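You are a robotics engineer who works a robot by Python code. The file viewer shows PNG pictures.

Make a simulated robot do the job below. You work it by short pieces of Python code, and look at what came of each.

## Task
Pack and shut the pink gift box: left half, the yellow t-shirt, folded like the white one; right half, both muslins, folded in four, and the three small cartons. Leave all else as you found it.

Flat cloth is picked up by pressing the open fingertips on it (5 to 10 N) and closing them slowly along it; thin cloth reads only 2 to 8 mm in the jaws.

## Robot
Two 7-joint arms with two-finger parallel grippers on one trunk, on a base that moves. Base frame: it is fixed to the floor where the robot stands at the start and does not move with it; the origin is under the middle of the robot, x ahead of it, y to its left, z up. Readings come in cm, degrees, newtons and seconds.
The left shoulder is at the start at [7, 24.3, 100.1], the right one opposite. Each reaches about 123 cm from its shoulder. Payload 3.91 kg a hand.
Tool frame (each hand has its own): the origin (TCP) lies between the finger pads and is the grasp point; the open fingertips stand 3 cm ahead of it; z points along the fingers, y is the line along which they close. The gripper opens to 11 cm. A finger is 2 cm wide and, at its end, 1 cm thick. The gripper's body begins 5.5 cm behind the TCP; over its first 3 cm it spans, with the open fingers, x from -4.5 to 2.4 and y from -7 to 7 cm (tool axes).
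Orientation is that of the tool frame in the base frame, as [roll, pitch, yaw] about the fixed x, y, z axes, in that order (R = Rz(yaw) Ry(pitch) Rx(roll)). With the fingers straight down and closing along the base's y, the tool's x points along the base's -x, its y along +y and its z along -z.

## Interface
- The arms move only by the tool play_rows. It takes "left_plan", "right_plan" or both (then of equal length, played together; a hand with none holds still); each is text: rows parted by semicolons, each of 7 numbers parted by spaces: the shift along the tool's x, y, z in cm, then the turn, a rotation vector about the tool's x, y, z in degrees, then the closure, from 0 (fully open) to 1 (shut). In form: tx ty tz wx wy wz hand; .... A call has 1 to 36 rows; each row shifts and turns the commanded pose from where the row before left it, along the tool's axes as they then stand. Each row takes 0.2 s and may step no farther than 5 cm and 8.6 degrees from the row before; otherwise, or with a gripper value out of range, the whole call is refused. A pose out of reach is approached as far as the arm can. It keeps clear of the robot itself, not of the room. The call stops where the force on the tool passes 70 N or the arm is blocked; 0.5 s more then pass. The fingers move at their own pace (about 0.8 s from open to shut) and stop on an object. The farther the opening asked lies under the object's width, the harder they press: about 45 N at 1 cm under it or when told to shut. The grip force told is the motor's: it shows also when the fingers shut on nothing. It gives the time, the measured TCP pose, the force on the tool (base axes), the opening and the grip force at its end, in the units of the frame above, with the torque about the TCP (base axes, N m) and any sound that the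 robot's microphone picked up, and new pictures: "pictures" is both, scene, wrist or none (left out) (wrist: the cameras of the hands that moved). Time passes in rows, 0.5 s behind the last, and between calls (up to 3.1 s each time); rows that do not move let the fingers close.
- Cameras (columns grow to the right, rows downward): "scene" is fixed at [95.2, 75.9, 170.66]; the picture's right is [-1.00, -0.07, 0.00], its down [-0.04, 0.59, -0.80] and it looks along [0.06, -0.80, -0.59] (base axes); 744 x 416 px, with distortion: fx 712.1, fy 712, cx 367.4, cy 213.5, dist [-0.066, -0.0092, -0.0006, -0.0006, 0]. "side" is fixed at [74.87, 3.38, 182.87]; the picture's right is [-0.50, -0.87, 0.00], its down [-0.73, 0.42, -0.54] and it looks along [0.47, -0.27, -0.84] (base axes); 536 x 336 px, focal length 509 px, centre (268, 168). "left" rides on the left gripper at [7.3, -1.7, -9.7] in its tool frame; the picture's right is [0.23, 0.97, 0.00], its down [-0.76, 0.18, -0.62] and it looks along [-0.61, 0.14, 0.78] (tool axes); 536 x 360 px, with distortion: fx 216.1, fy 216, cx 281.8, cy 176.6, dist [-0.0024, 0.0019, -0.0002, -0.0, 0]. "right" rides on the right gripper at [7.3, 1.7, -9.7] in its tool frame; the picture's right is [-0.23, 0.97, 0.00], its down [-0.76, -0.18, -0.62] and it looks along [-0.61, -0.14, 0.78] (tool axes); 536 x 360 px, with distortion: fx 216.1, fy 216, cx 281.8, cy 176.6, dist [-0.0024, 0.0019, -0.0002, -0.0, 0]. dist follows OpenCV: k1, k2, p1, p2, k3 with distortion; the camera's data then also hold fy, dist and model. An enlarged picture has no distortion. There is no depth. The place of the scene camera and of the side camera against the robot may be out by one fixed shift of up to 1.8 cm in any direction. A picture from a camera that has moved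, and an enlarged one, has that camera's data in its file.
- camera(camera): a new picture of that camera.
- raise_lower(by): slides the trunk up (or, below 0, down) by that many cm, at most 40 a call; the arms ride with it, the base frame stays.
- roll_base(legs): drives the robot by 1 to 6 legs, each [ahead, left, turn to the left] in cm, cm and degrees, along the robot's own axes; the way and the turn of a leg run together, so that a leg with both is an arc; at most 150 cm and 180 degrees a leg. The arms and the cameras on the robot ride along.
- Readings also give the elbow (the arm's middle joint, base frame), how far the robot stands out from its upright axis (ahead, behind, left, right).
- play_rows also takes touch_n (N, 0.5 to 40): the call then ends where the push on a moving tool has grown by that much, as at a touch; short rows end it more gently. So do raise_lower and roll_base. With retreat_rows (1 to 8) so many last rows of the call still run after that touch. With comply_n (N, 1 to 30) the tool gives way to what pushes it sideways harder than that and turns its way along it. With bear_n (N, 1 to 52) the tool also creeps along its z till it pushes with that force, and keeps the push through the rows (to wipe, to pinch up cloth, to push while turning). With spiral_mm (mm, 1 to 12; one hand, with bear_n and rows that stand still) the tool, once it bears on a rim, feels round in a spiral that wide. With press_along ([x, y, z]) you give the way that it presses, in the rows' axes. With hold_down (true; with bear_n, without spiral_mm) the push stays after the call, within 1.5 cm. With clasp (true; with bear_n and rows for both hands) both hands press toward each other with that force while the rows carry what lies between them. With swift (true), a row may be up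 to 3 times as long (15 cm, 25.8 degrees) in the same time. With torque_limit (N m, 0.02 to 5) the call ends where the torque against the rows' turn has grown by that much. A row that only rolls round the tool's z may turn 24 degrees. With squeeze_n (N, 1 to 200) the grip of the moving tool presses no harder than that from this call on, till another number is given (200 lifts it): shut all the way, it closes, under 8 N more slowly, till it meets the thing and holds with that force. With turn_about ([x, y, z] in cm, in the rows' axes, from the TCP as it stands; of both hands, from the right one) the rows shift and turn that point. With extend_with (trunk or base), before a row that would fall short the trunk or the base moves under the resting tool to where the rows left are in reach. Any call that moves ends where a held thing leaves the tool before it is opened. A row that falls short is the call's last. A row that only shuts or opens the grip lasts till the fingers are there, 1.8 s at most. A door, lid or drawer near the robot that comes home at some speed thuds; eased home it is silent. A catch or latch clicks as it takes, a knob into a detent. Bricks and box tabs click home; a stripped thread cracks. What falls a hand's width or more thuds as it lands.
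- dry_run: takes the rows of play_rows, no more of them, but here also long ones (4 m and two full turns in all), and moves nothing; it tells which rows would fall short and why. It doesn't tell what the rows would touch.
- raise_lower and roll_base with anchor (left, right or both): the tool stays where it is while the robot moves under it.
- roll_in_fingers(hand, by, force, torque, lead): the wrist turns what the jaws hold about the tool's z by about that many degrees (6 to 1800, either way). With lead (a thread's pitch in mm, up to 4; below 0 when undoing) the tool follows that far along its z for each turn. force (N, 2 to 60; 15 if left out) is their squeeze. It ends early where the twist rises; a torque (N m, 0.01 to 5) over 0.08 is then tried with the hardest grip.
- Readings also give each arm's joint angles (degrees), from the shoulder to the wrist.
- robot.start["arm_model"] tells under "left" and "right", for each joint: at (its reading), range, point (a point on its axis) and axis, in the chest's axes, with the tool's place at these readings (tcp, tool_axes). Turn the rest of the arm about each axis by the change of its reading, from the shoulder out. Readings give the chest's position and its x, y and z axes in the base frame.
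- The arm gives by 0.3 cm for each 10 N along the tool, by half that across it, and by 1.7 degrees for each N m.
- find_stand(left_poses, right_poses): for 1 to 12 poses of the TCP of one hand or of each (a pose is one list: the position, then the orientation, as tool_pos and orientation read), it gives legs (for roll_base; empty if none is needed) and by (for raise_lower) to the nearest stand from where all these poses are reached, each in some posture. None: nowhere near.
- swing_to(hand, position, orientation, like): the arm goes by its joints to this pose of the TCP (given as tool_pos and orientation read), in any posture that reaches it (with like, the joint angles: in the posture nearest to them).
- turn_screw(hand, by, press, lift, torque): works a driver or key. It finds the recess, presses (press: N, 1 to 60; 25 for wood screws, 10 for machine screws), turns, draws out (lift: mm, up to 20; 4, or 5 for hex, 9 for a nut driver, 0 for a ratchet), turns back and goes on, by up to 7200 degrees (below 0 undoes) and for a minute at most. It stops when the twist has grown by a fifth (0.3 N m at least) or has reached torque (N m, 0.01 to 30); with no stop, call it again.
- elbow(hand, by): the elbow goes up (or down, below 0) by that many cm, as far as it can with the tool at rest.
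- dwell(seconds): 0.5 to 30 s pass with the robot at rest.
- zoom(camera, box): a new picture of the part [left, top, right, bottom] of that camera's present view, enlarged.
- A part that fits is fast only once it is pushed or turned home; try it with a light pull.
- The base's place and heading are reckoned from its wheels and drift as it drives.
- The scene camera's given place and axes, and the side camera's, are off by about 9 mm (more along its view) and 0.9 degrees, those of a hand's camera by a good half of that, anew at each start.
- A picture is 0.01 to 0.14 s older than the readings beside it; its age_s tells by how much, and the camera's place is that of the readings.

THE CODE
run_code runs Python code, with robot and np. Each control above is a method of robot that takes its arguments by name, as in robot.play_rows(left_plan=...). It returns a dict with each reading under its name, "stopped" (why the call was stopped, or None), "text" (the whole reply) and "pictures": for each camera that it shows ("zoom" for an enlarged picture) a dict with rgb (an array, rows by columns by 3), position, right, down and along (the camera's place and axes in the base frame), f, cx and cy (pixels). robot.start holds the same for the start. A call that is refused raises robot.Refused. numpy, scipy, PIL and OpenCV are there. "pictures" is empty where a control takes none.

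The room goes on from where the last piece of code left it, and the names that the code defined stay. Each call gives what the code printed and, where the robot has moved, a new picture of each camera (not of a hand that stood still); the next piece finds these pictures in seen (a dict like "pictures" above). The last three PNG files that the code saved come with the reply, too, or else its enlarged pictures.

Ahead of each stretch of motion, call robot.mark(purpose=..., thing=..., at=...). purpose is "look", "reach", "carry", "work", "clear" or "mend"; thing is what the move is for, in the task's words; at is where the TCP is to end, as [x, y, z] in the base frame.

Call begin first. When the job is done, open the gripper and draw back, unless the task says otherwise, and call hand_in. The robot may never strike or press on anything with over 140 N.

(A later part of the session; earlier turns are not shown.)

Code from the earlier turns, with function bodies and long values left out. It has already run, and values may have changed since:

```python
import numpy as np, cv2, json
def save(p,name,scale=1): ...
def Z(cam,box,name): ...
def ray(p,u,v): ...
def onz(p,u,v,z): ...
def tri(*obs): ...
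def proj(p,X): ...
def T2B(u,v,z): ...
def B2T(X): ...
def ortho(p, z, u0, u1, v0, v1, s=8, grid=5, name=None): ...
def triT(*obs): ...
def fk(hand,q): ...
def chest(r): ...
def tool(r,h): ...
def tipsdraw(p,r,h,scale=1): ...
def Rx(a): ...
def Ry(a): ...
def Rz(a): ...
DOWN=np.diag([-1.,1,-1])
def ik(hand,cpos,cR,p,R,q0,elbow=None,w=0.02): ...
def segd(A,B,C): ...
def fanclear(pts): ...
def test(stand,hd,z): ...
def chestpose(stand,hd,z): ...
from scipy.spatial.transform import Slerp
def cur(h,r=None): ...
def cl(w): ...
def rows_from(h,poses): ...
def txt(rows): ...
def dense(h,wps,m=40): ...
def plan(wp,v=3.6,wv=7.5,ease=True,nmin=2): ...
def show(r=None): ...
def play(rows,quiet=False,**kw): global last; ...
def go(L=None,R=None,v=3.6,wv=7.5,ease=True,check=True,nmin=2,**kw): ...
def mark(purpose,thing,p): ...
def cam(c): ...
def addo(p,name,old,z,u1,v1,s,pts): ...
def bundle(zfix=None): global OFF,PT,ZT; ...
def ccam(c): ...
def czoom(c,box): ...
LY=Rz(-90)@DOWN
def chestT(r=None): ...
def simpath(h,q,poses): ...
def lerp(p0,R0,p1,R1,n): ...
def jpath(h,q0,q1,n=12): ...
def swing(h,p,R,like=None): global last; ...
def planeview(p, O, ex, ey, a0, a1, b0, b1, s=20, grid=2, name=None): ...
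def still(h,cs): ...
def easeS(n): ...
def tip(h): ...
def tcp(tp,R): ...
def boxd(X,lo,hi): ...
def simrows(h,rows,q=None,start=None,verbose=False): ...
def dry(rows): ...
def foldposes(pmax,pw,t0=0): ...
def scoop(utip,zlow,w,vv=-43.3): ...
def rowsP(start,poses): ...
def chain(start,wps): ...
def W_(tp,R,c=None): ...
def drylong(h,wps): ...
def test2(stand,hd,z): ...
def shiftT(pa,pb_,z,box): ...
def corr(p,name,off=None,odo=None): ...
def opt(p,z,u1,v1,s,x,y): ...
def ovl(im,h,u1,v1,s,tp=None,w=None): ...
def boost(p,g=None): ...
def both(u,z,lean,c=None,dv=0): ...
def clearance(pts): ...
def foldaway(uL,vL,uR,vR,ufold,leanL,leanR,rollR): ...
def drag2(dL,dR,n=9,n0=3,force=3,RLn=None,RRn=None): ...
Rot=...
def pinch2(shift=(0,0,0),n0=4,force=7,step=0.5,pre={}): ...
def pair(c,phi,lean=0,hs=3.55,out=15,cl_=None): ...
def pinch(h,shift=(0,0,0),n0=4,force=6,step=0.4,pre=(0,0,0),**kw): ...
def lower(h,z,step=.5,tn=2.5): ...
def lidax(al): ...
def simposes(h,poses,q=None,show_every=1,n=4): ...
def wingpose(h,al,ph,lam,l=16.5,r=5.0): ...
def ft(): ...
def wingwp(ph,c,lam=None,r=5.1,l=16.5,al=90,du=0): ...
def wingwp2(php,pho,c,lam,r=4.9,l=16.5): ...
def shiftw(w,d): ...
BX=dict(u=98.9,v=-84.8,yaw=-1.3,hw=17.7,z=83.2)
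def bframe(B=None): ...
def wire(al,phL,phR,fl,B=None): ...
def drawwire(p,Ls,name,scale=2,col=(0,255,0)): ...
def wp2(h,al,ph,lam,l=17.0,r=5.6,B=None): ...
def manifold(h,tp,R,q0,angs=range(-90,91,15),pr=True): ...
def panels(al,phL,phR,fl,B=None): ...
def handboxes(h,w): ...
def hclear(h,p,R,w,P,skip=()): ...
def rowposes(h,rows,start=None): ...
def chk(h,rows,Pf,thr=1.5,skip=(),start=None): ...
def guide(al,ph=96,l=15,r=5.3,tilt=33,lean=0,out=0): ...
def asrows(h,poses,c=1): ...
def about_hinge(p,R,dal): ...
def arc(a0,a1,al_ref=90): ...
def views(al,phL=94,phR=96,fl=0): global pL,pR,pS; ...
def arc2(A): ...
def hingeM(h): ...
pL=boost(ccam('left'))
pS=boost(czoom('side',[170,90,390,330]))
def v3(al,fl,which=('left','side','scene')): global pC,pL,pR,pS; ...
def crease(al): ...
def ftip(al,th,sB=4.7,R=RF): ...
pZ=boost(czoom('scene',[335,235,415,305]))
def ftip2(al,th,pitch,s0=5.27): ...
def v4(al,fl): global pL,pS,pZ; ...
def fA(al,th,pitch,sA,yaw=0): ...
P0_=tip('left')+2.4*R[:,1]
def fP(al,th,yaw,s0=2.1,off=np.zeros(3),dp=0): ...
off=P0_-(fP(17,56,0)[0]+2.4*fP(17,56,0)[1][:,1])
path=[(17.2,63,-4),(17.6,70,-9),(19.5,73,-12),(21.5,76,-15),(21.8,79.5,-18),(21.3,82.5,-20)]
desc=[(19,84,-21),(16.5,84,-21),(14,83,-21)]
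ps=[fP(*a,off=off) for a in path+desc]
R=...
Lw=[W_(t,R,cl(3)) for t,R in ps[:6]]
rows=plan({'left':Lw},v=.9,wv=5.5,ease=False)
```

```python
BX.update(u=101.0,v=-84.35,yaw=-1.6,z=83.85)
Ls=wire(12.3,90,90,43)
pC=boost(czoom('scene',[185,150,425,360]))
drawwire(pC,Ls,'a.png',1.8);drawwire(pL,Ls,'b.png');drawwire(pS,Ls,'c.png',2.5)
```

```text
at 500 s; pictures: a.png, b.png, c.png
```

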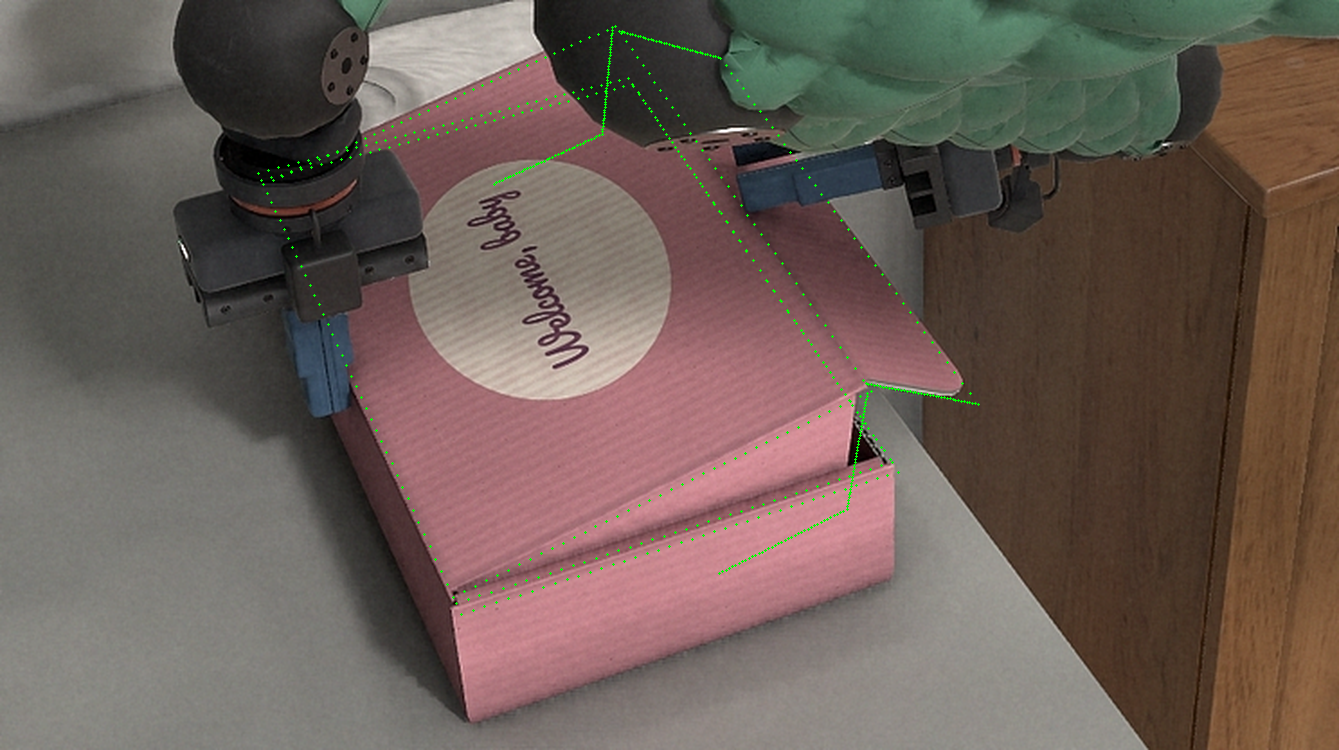

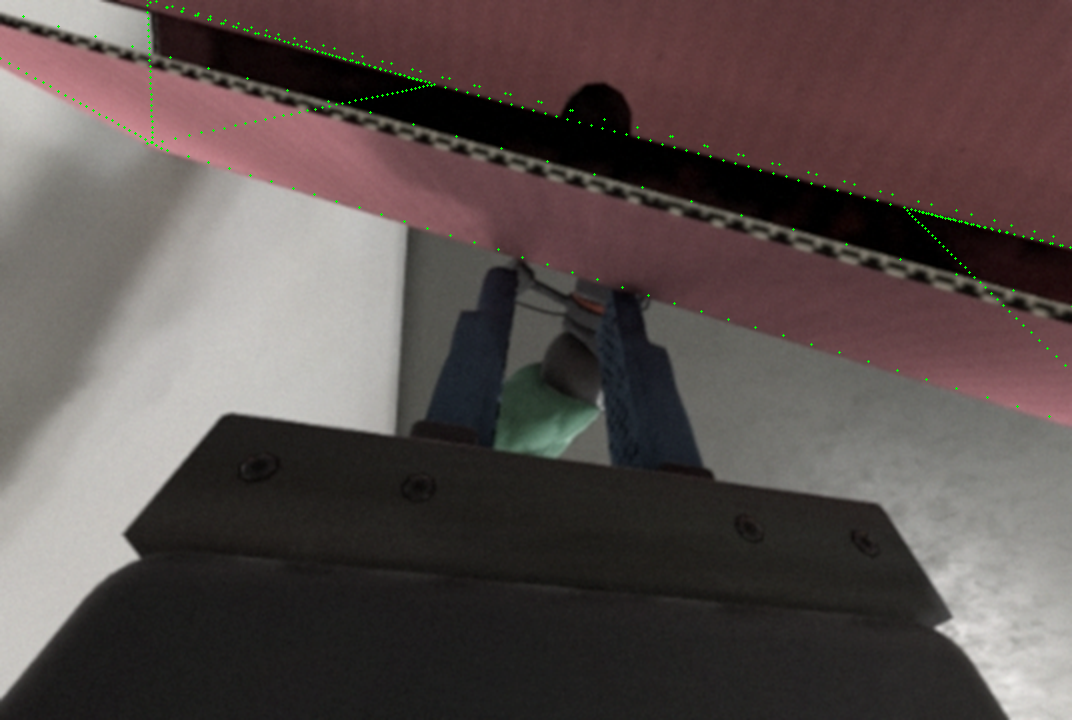

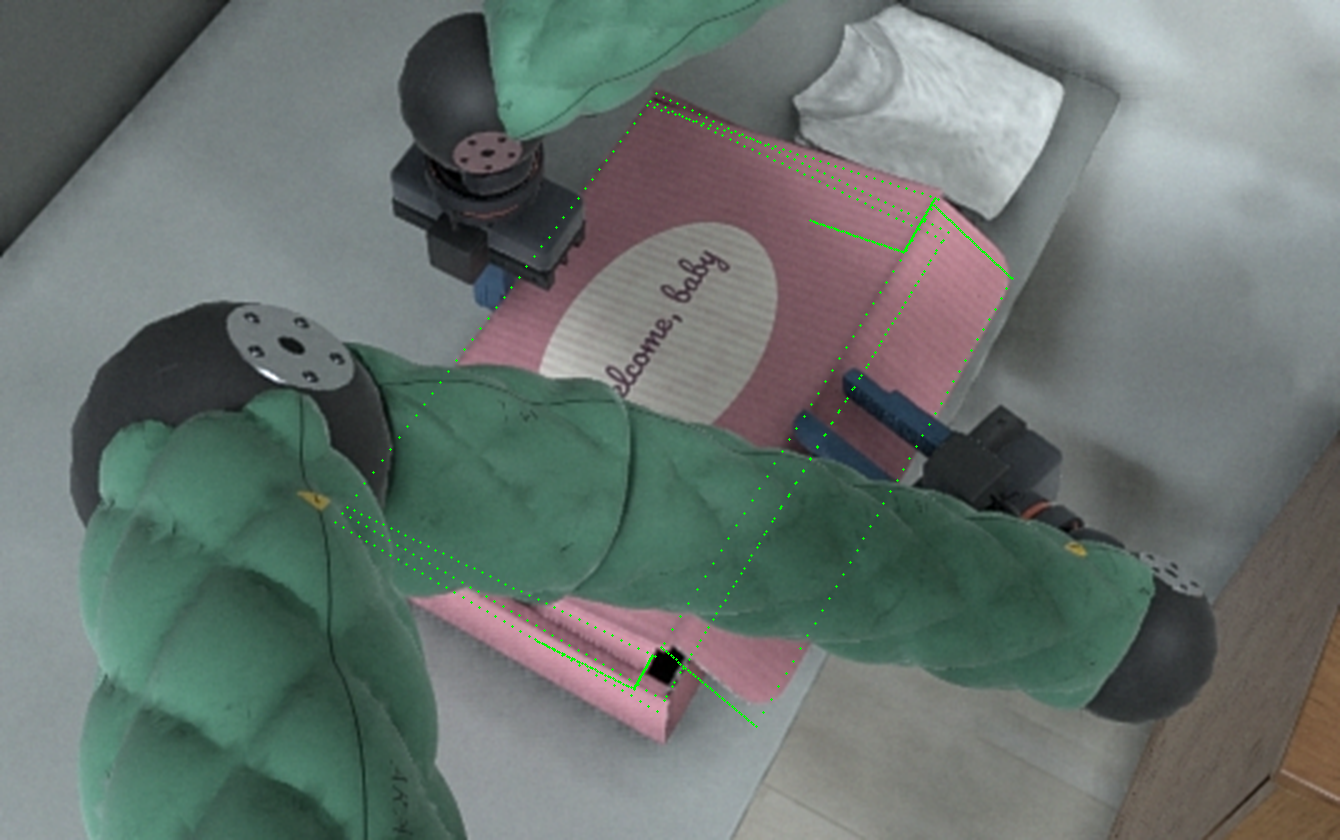

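```python
def vpose(al,th,s=5.6,p=25,w=10,ex=0):
    O,Q=bframe();t=np.radians(th);e,n=lidax(al);f=np.array([-np.cos(t),0,-np.sin(t)]);m=np.array([-np.sin(t),0,np.cos(t)])
    R=Q@Ry(-p)@LY;c=O+Q@(22*e+s*f+(.1+max(0,np.sin(np.radians(p-th))))*m+np.array([ex,-.1,0]))
    return c+w/2*R[:,1],R
def capt(h,p,R,w,fl=42):
    for al in np.arange(6,46,1.):
        P=panels(al,90,90,fl);o=hclear(h,p,R,w,{k:P[k] for k in('lid','flap')});k=min(o,key=o.get)
        if o[k]<=.15: return al,k
    return 99,''
tv,Rv=vpose(27,15);t0=tip('left');R0=cur('left')[1];sl=Slerp([0,1],Rot.from_matrix([R0,Rv]))
print(tv.round(1),np.degrees(Rot.from_matrix(R0.T@Rv).magnitude()))
Lw=[W_((79.3,-84.3,91.6),sl(.15).as_matrix(),cl(3)),W_((79.6,-84.3,93.2),sl(.4).as_matrix(),cl(5)),W_((80,-84.3,94.3),sl(.7).as_matrix(),cl(8)),W_(tv,Rv,cl(10))]
rows=plan({'left':Lw},v=2,wv=7.5);n=len(rows['left']);rows['left'][:,6]=np.interp(np.arange(n),[2,n-3],[cl(3),cl(10)])
for i,(p,R,w) in enumerate(rowposes('left',rows['left'])): print(i,(p+3*R[:,2]).round(1),round(w,1),capt('left',p,R,w),'-y',(p+3*R[:,2]-w/2*R[:,1]).round(1),'+y',(p+3*R[:,2]+w/2*R[:,1]).round(1))
print(dry(rows))
```

```text
[ 80.5 -83.9  94.8] 94.32048100232072
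0 [ 79.  -84.2  90. ] 3.0 (np.float64(14.0), 'f+/lid') -y [ 78.5 -85.7  90. ] +y [ 79.5 -82.8  90.1]
1 [ 79.2 -84.3  90.8] 3.0 (np.float64(16.0), 'f+/lid') -y [ 78.6 -85.7  90.7] +y [ 79.7 -82.9  90.9]
2 [ 79.3 -84.3  91.7] 3.0 (np.float64(20.0), 'f+/flap') -y [ 78.7 -85.6  91.4] +y [ 79.9 -83.   91.9]
3 [ 79.4 -84.3  92.3] 3.7 (np.float64(21.0), 'f-/flap') -y [ 78.5 -85.9  91.8] +y [ 80.3 -82.8  92.7]
4 [ 79.5 -84.3  92.7] 4.4 (np.float64(22.0), 'f-/flap') -y [ 78.3 -86.1  92.1] +y [ 80.7 -82.6  93.4]
5 [ 79.6 -84.3  93.1] 5.1 (np.float64(23.0), 'f-/flap') -y [ 78.1 -86.1  92.2] +y [ 81.1 -82.5  94. ]
6 [ 79.7 -84.3  93.5] 5.8 (np.float64(24.0), 'f-/flap') -y [ 77.8 -86.1  92.3] +y [ 81.6 -82.4  94.7]
7 [ 79.8 -84.3  93.8] 6.5 (np.float64(24.0), 'f-/flap') -y [ 77.5 -86.1  92.4] +y [ 82.1 -82.5  95.2]
8 [ 79.9 -84.3  94.1] 7.2 (np.float64(25.0), 'f-/flap') -y [ 77.2 -86.   92.4] +y [ 82.6 -82.6  95.8]
9 [ 80.  -84.3  94.3] 7.9 (np.float64(25.0), 'f-/flap') -y [ 76.9 -85.8  92.4] +y [ 83.1 -82.8  96.2]
10 [ 80.1 -84.2  94.4] 8.6 (np.float64(25.0), 'f-/flap') -y [ 76.5 -85.4  92.3] +y [ 83.7 -83.   96.5]
11 [ 80.2 -84.1  94.6] 9.3 (np.float64(26.0), 'f-/flap') -y [ 76.2 -85.   92.4] +y [ 84.2 -83.3  96.8]
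12 [ 80.3 -84.   94.7] 10.0 (np.float64(27.0), 'f-/flap') -y [ 75.9 -84.4  92.4] +y [ 84.8 -83.6  97. ]
13 [ 80.4 -83.9  94.7] 10.0 (np.float64(27.0), 'f-/flap') -y [ 75.9 -84.   92.6] +y [ 84.9 -83.9  96.9]
14 [ 80.5 -83.9  94.8] 10.0 (np.float64(27.0), 'f-/flap') -y [ 75.9 -83.7  92.7] +y [ 85.  -84.   96.9]
15 rows: every row is in reach
left clear (7.9, 'dresser') err 0.0 end q [  92.   -9. -123.  101.   67.  -76.   51.] elb [ 98. -52. 142.]
True
at 500 s; pictures: scene, side
```

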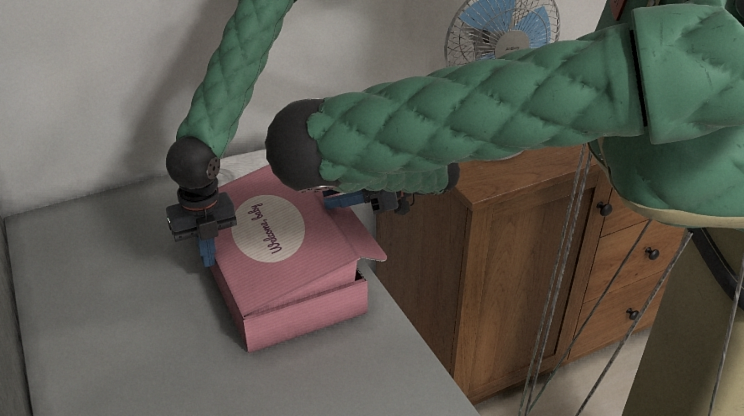

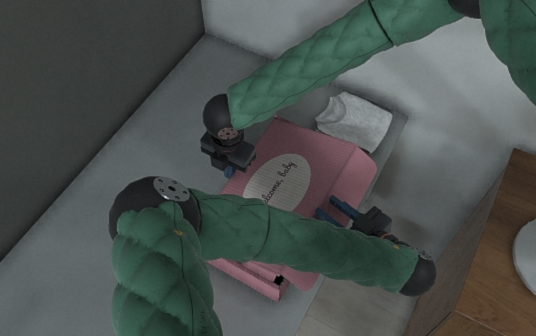

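```python
mark('mend','front flap of the pink gift box',Lw[-1][0])
play(rows);ft();print(tip('left').round(2),tip('right').round(2))
def v5(al,fl):
    global pZ,pL,pS
    Ls=wire(al,90,90,fl)
    pZ=boost(czoom('scene',[300,190,430,320]));drawwire(pZ,Ls,'a.png',1.6)
    pL=boost(ccam('left'));drawwire(pL,Ls,'b.png')
    pS=boost(czoom('side',[170,90,390,330]));drawwire(pS,Ls,'c.png',2.5)
v5(27,42)
```

```text
left uvz [ 79.17 -83.86  97.5 ] z [ 0.42 -0.01 -0.91] x [0.03 1.   0.  ] F [ 0.4 -0.6 -0.1] w 10.05 gf 0.1 elb [ 99. -49. 138.] q [  88.   -6. -118.  102.   63.  -82.   50.]
right uvz [102.15 -84.52  85.39] z [ 0.02  0.   -1.  ] x [ 0. -1. -0.] F [-0.3 -0.1  0.5] w 0.0 gf 0.0 elb [  67. -105.  135.] q [  84.   31. -123.   90.   82.  -53.  -52.]
t: 503.8 | left joints allow a turn about the tool's z of: [220.0, -170.0] | stopped: None
left F [ 0.45 -0.62 -0.1 ] T [0.069 0.017 0.03 ]
right F [-0.27 -0.07  0.5 ] T [-0.012 -0.039  0.01 ]
[ 80.43 -83.9   94.78] [102.21 -84.51  82.39]
at 504 s; pictures: scene, left, side, a.png, b.png, c.png
```

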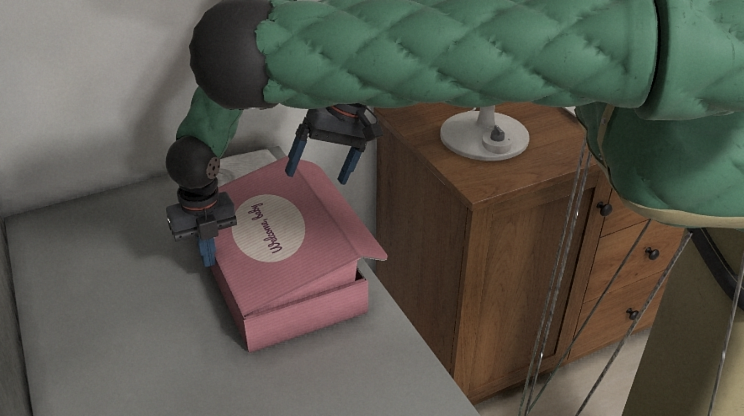

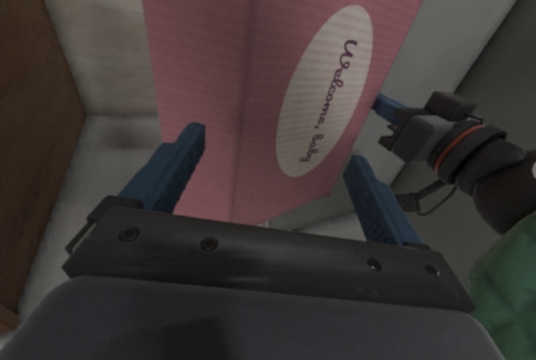

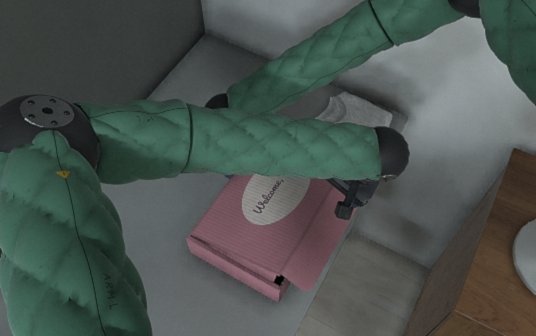

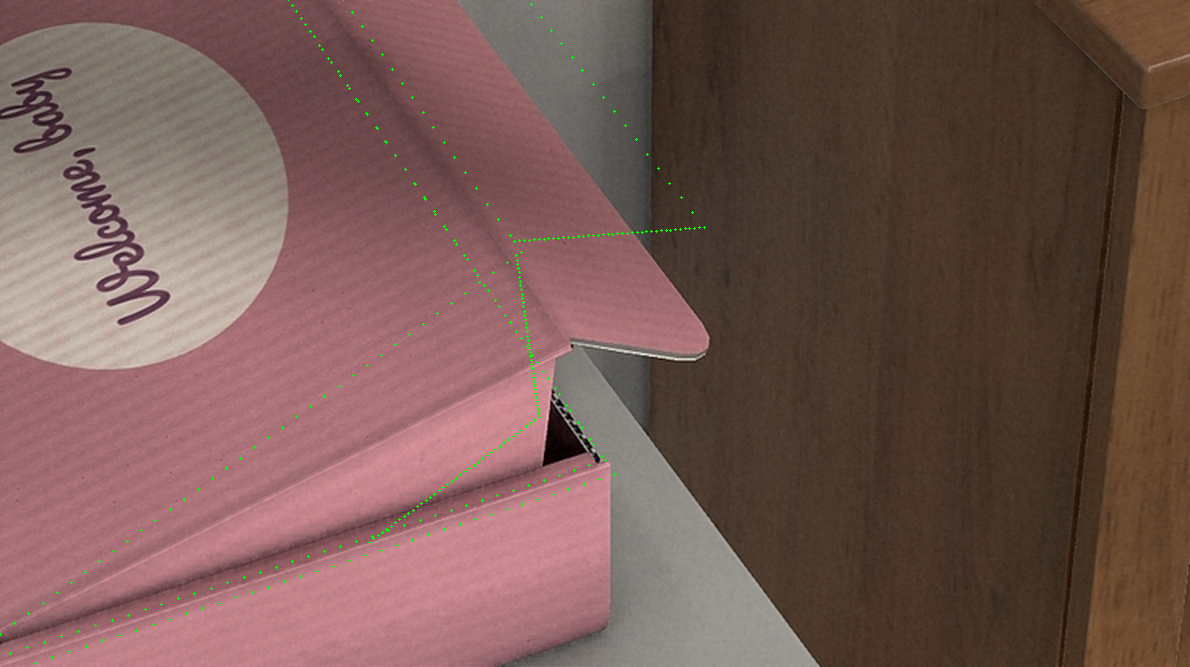

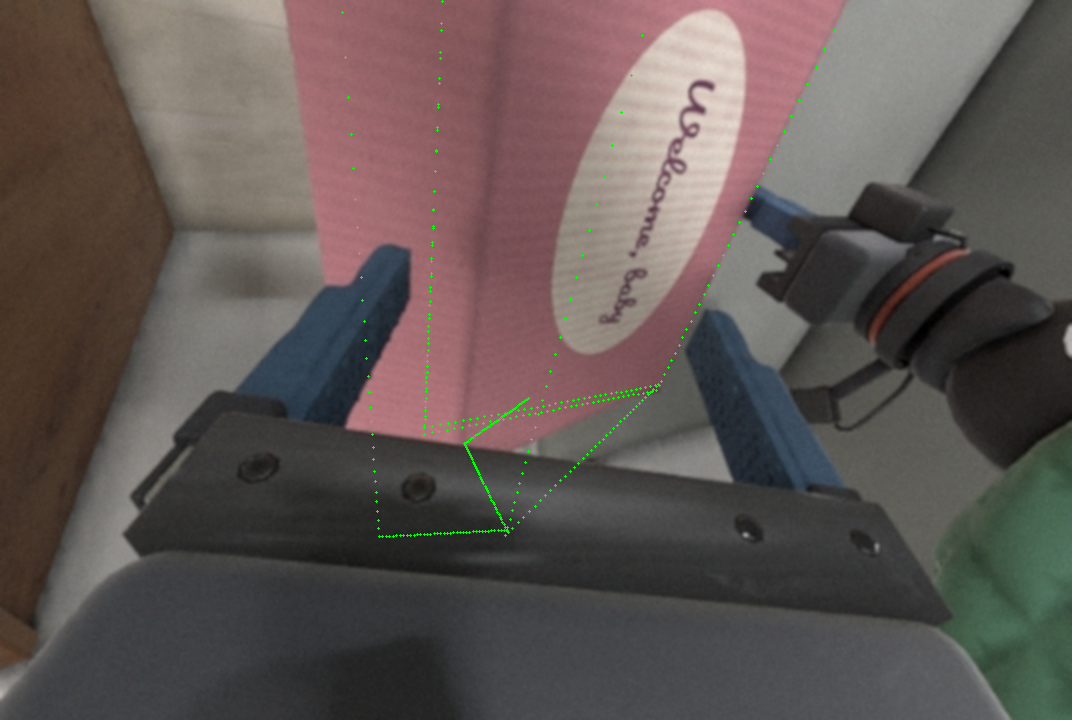

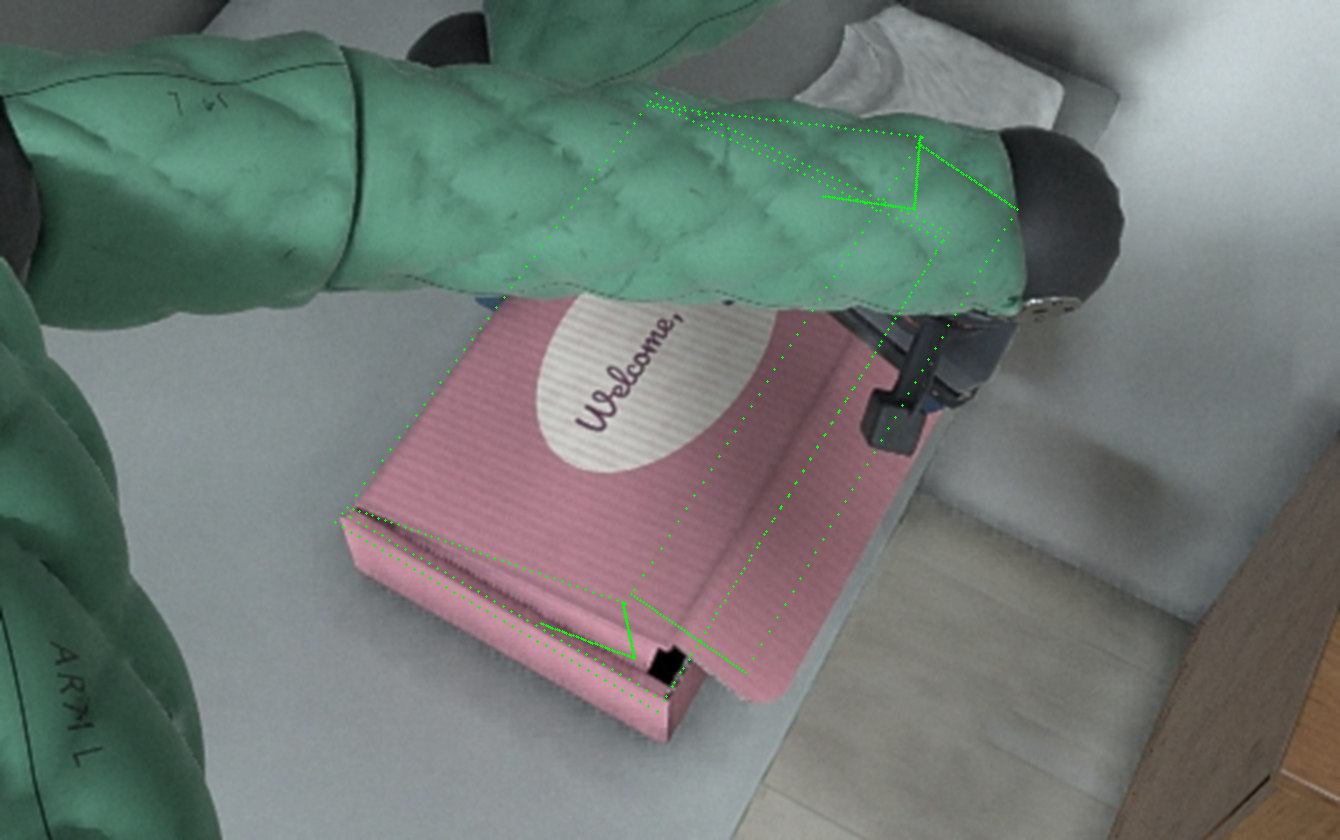

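```python
def epose(al,th,p=30,w=10.9,o=.7,ex=0):
    O,Q=bframe();t=np.radians(th);e,n=lidax(al);f=np.array([-np.cos(t),0,-np.sin(t)]);m=np.array([-np.sin(t),0,np.cos(t)])
    R=Q@Ry(-p)@LY;D=O+Q@(22*e+7.15*f+.15*m+np.array([ex,-.1,0]))+o*R[:,2]
    return D+w/2*R[:,1],R
def Dof(t,R,w=10.9): return t-w/2*R[:,1]
te,Re=epose(13,28);print(Dof(te,Re).round(2))
CW=cl(10.9)
app=[W_(te+[-1.2,0,4],Re,CW),W_(te+[-1.5,0,1],Re,CW),W_(te+[-1.0,0,0],Re,CW)]
rows=plan({'left':app},v=2.2);print(len(rows['left']))
chk('left',rows['left'],panels(13,90,90,41),thr=1.0)
assert dry(rows)
mark('reach','front flap of the pink gift box',app[-1][0])
play(rows);ft()
v5(13,41)
fold=[(13,28,0),(15.5,38,.1),(19,50,.2),(22,62,.3),(24,71,.4),(24.7,77,.45)]
for a in fold:
    t,R=epose(a[0],a[1],ex=a[2]);print(a,Dof(t,R).round(2),sorted(hclear('left',tcp(t,R),R,10.9,panels(a[0],90,90,a[0]+a[1])).items(),key=lambda x:x[1])[:4])
```

```text
[ 73.54 -83.68  84.97]
7
l 6 [ 77.3 -83.8  87.7] 10.9 {'f-/flap': 0.8}
7 rows: every row is in reach
left clear (16.5, 'fan') err 0.0 end q [  82.  -11. -124.   97.   57.  -83.   54.] elb [ 96. -53. 133.]
left uvz [ 75.72 -83.75  90.26] z [ 0.5  -0.01 -0.87] x [0.03 1.   0.  ] F [ 0.2 -0.2  0.2] w 10.95 gf 0.1 elb [ 96. -51. 131.] q [  80.  -10. -121.   98.   54.  -86.   53.]
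right uvz [102.13 -84.56  85.39] z [ 0.02  0.   -1.  ] x [ 0. -1. -0.] F [-0.5  0.2  0.3] w 0.0 gf 0.1 elb [  67. -105.  135.] q [  84.   31. -123.   90.   82.  -53.  -52.]
t: 505.5 | left joints allow a turn about the tool's z of: [130.0, -180.0] | stopped: None
left F [ 0.21 -0.24  0.2 ] T [0.027 0.007 0.01 ]
right F [-0.48  0.17  0.3 ] T [-0.041 -0.069  0.   ]
(13, 28, 0) [ 73.54 -83.68  84.97] [('f-/flap', 0.0), ('f+/lid', 2.3), ('f+/flap', 3.8), ('f-/walls', 5.1)]
(15.5, 38, 0.1) [ 74.53 -83.71  84.84] [('f-/flap', 0.0), ('f+/lid', 1.7), ('f+/flap', 3.9), ('f-/walls', 4.1)]
(19, 50, 0.2) [ 76.04 -83.75  85.03] [('f-/flap', 0.0), ('f+/lid', 1.2), ('f-/walls', 2.7), ('f+/flap', 4.3)]
(22, 62, 0.3) [ 77.77 -83.8   85.24] [('f-/flap', 0.0), ('f+/lid', 1.2), ('f-/walls', 1.6), ('body/lid', 4.0)]
(24, 71, 0.4) [ 79.19 -83.84  85.48] [('f-/flap', 0.0), ('f-/walls', 1.1), ('f+/lid', 1.4), ('body/lid', 3.0)]
(24.7, 77, 0.45) [ 80.06 -83.87  85.5 ] [('f-/flap', 0.0), ('f-/walls', 1.3), ('f+/lid', 1.6), ('body/lid', 2.4)]
at 506 s; pictures: scene, left, side, a.png, b.png, c.png
```

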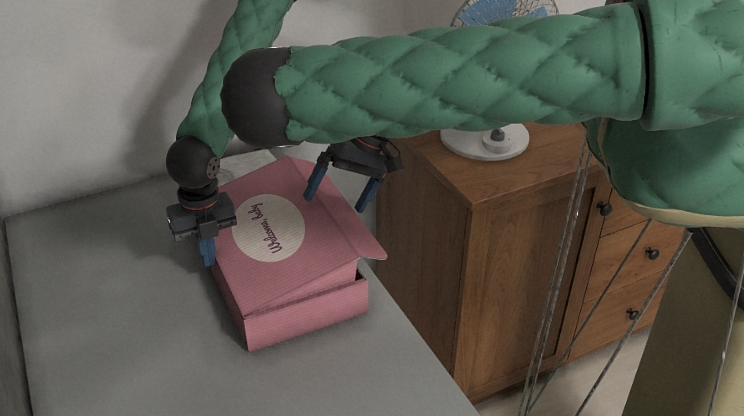

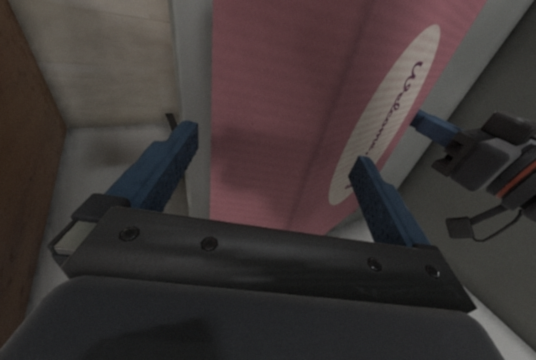

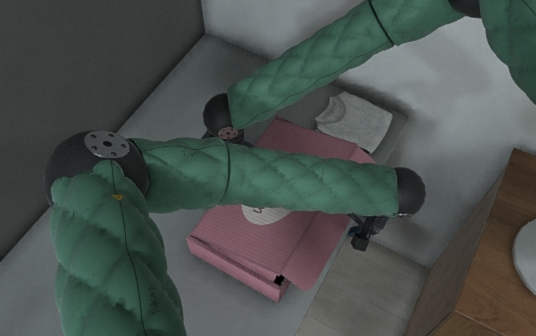

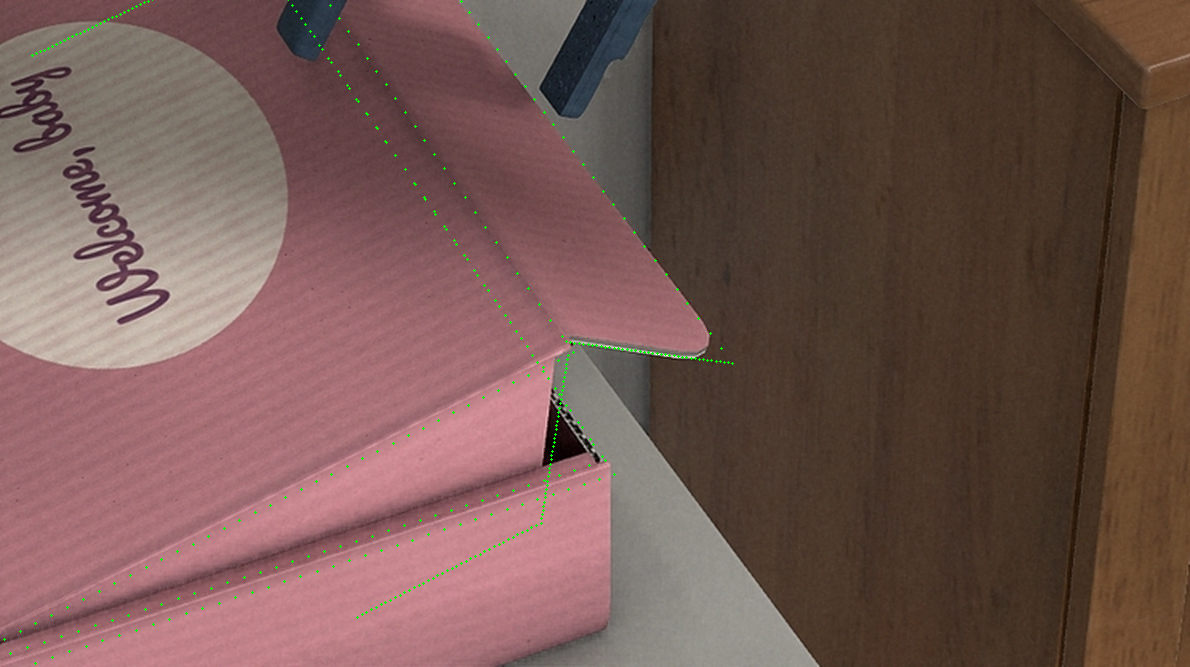

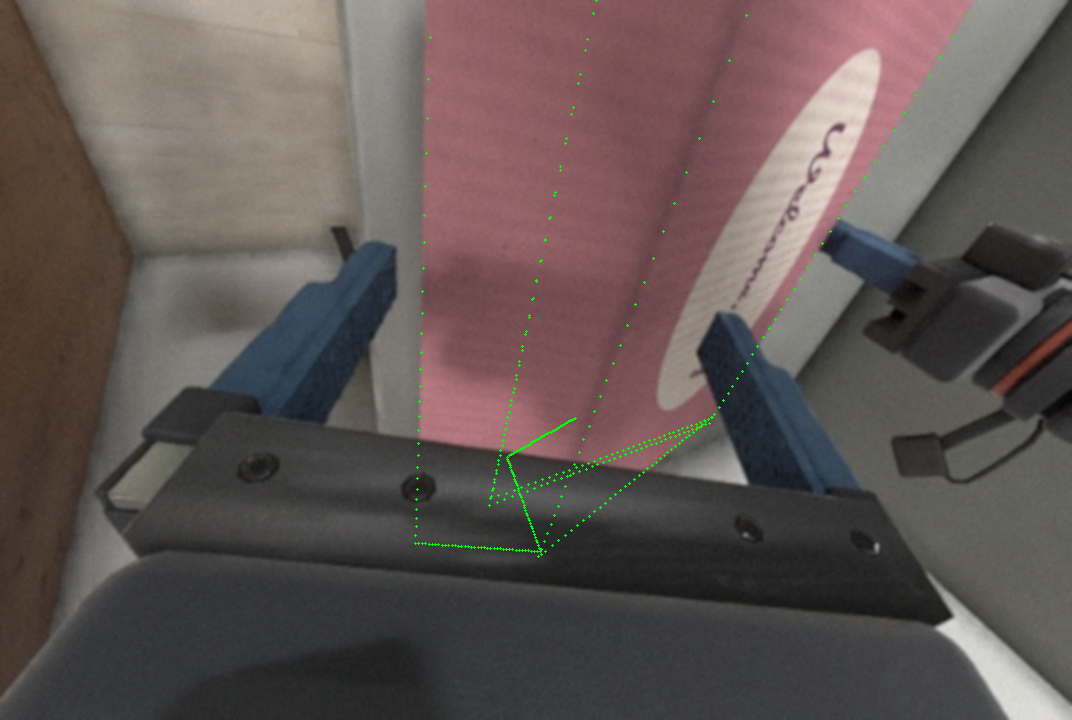

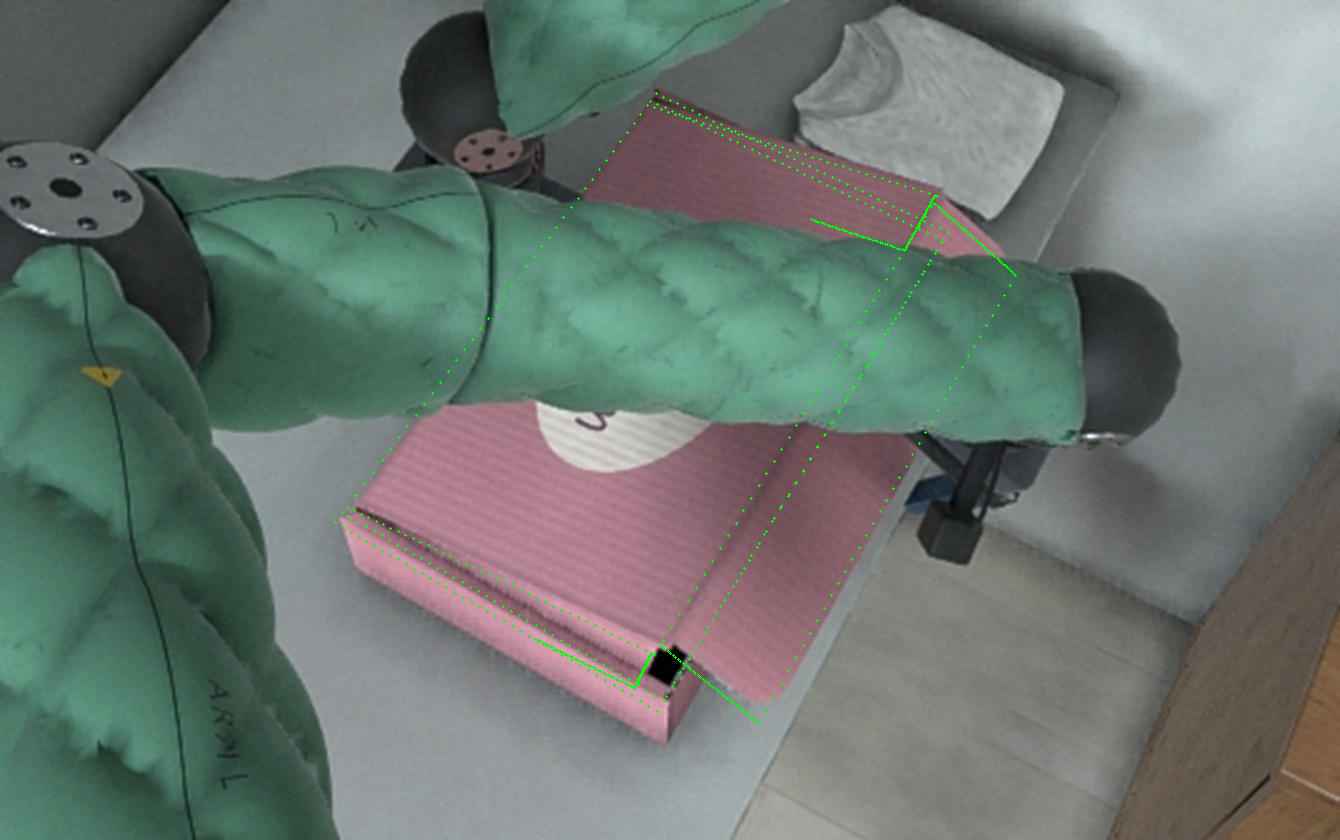

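```python
Lw=[W_(*epose(a[0],a[1],ex=a[2]),CW) for a in fold]
rows=plan({'left':Lw},v=.8,ease=False);print(len(rows['left']))
assert dry(rows)
mark('work','front flap of the pink gift box',Lw[-1][0])
play(rows,touch_n=16);ft();print(Dof(tip('left'),cur('left')[1]).round(2),tip('right').round(2))
BX.update(u=101.2)
v5(24.7,101.7)
```

```text
10
10 rows: every row is in reach
left clear (17.6, 'fan') err 0.0 end q [  82.   -6. -121.   95.   55.  -81.   47.] elb [ 99. -49. 132.]
left uvz [ 82.38 -83.99  91.3 ] z [ 0.54 -0.01 -0.84] x [ 0.02  1.   -0.  ] F [ 0.2 -0.3  0.9] w 10.92 gf 0.1 elb [ 98. -49. 133.] q [  82.   -7. -122.   97.   53.  -85.   50.]
right uvz [102.26 -84.54  85.35] z [ 0.02  0.01 -1.  ] x [-0.   -1.   -0.01] F [-0.5  0.4  0.5] w 0.0 gf 0.0 elb [  67. -105.  135.] q [  84.   31. -123.   90.   82.  -53.  -52.]
t: 509.1 | left joints allow a turn about the tool's z of: [150.0, -180.0] | stopped in row 10 (left hand): the force on the tool changed by as much as was asked; the commanded pose now lies on the row's line, as far along as the tool got | stopped: stopped in row 10 (left hand): the force on the tool changed by as much as was asked; the commanded pose now lies on the row's line, as far along as the tool got
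left F [ 0.15 -0.33  0.9 ] T [0.027 0.065 0.02 ]
right F [-0.55  0.45  0.5 ] T [-0.074 -0.084  0.   ]
[ 79.42 -83.94  85.83] [102.34 -84.53  82.35]
at 509 s; pictures: scene, left, side, a.png, b.png, c.png
```

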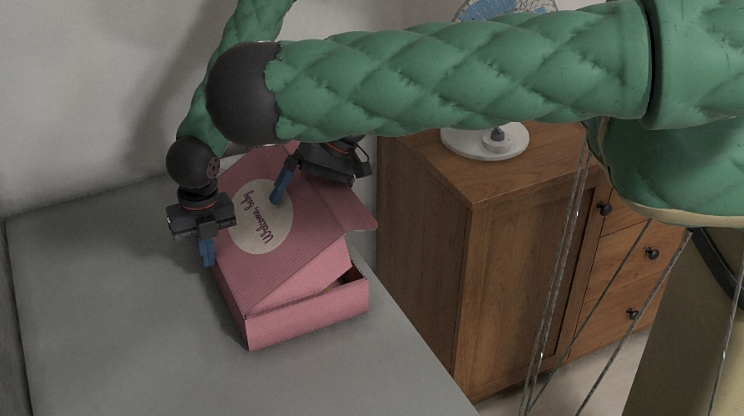

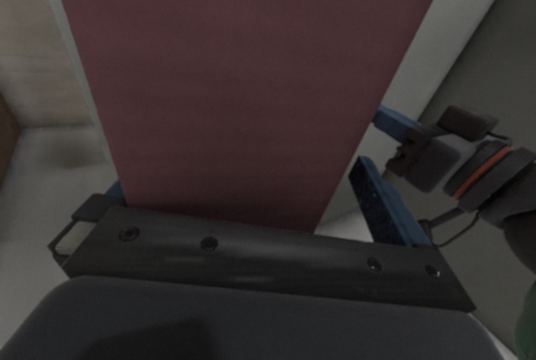

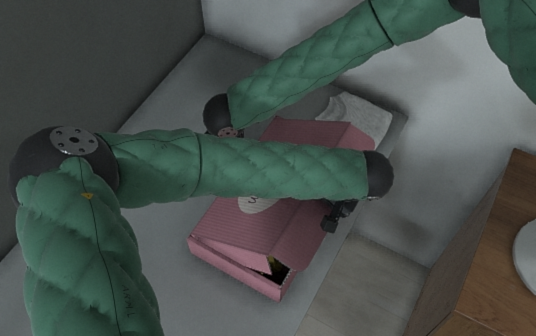

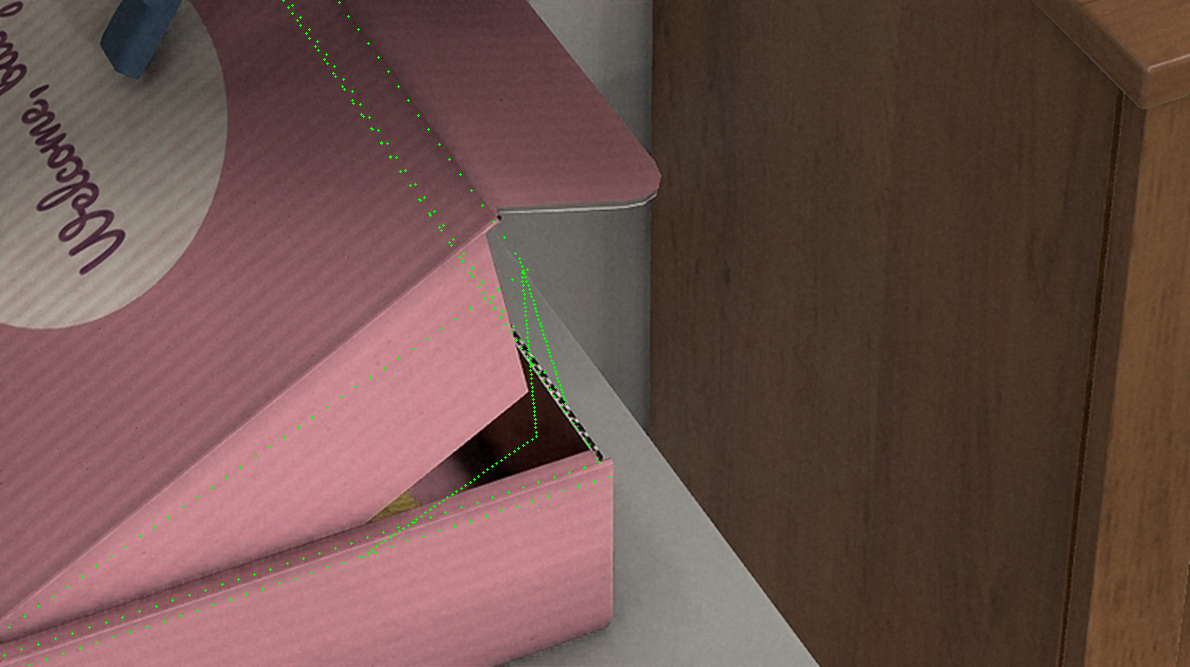

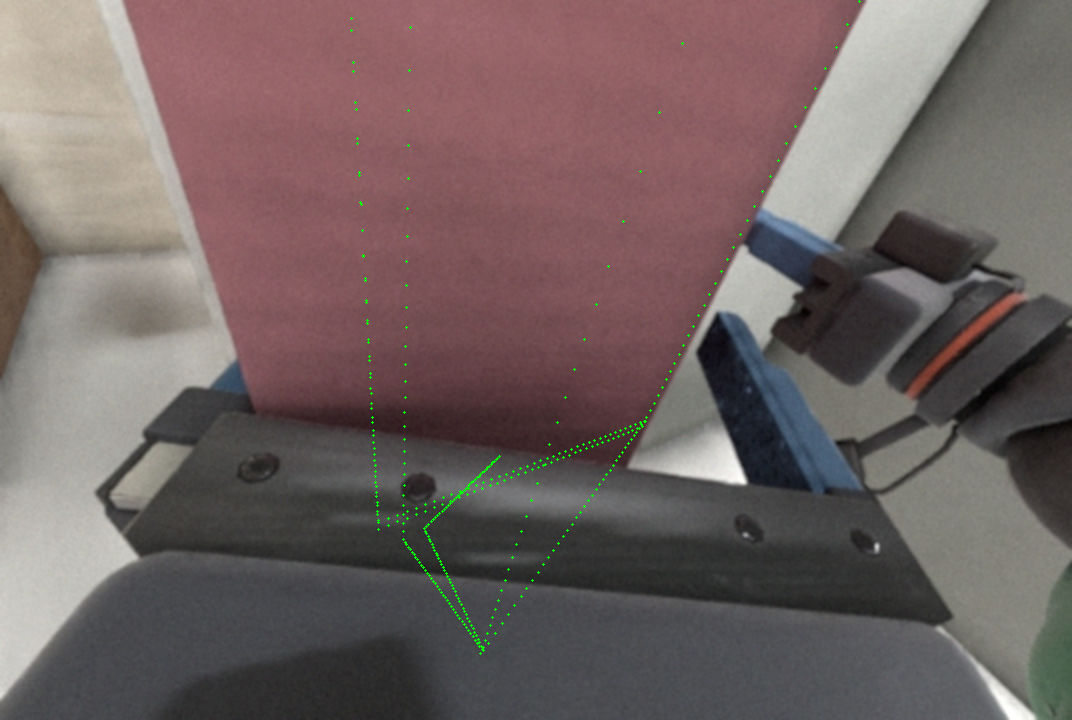

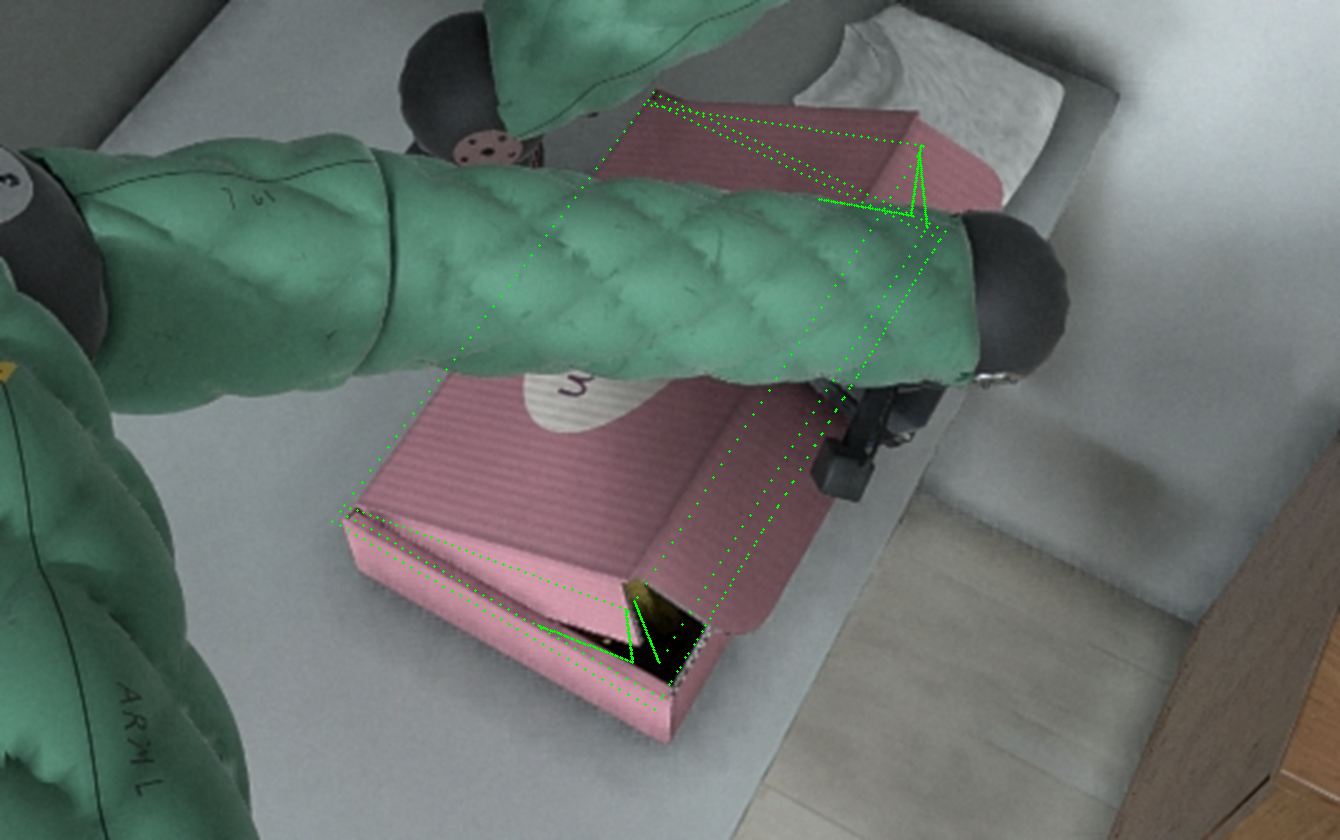

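```python
BX.update(u=101.0,yaw=-1.2,v=-84.4)
Ls=wire(31.5,90,90,47)
pC=boost(czoom('scene',[185,130,425,360]))
drawwire(pC,Ls,'a.png',1.8);drawwire(pZ,Ls,'b.png',1.6);drawwire(pS,Ls,'c.png',2.5)
p,R=cur('left')
print(sorted(hclear('left',p,R,10.92,panels(31.5,90,90,47)).items(),key=lambda x:x[1])[:5])
```

```text
[('body/flap', 0.0), ('f+/lid', 0.3), ('f-/flap', 0.7), ('f-/walls', 1.4), ('body/lid', 2.0)]
at 509 s; pictures: a.png, b.png, c.png
```

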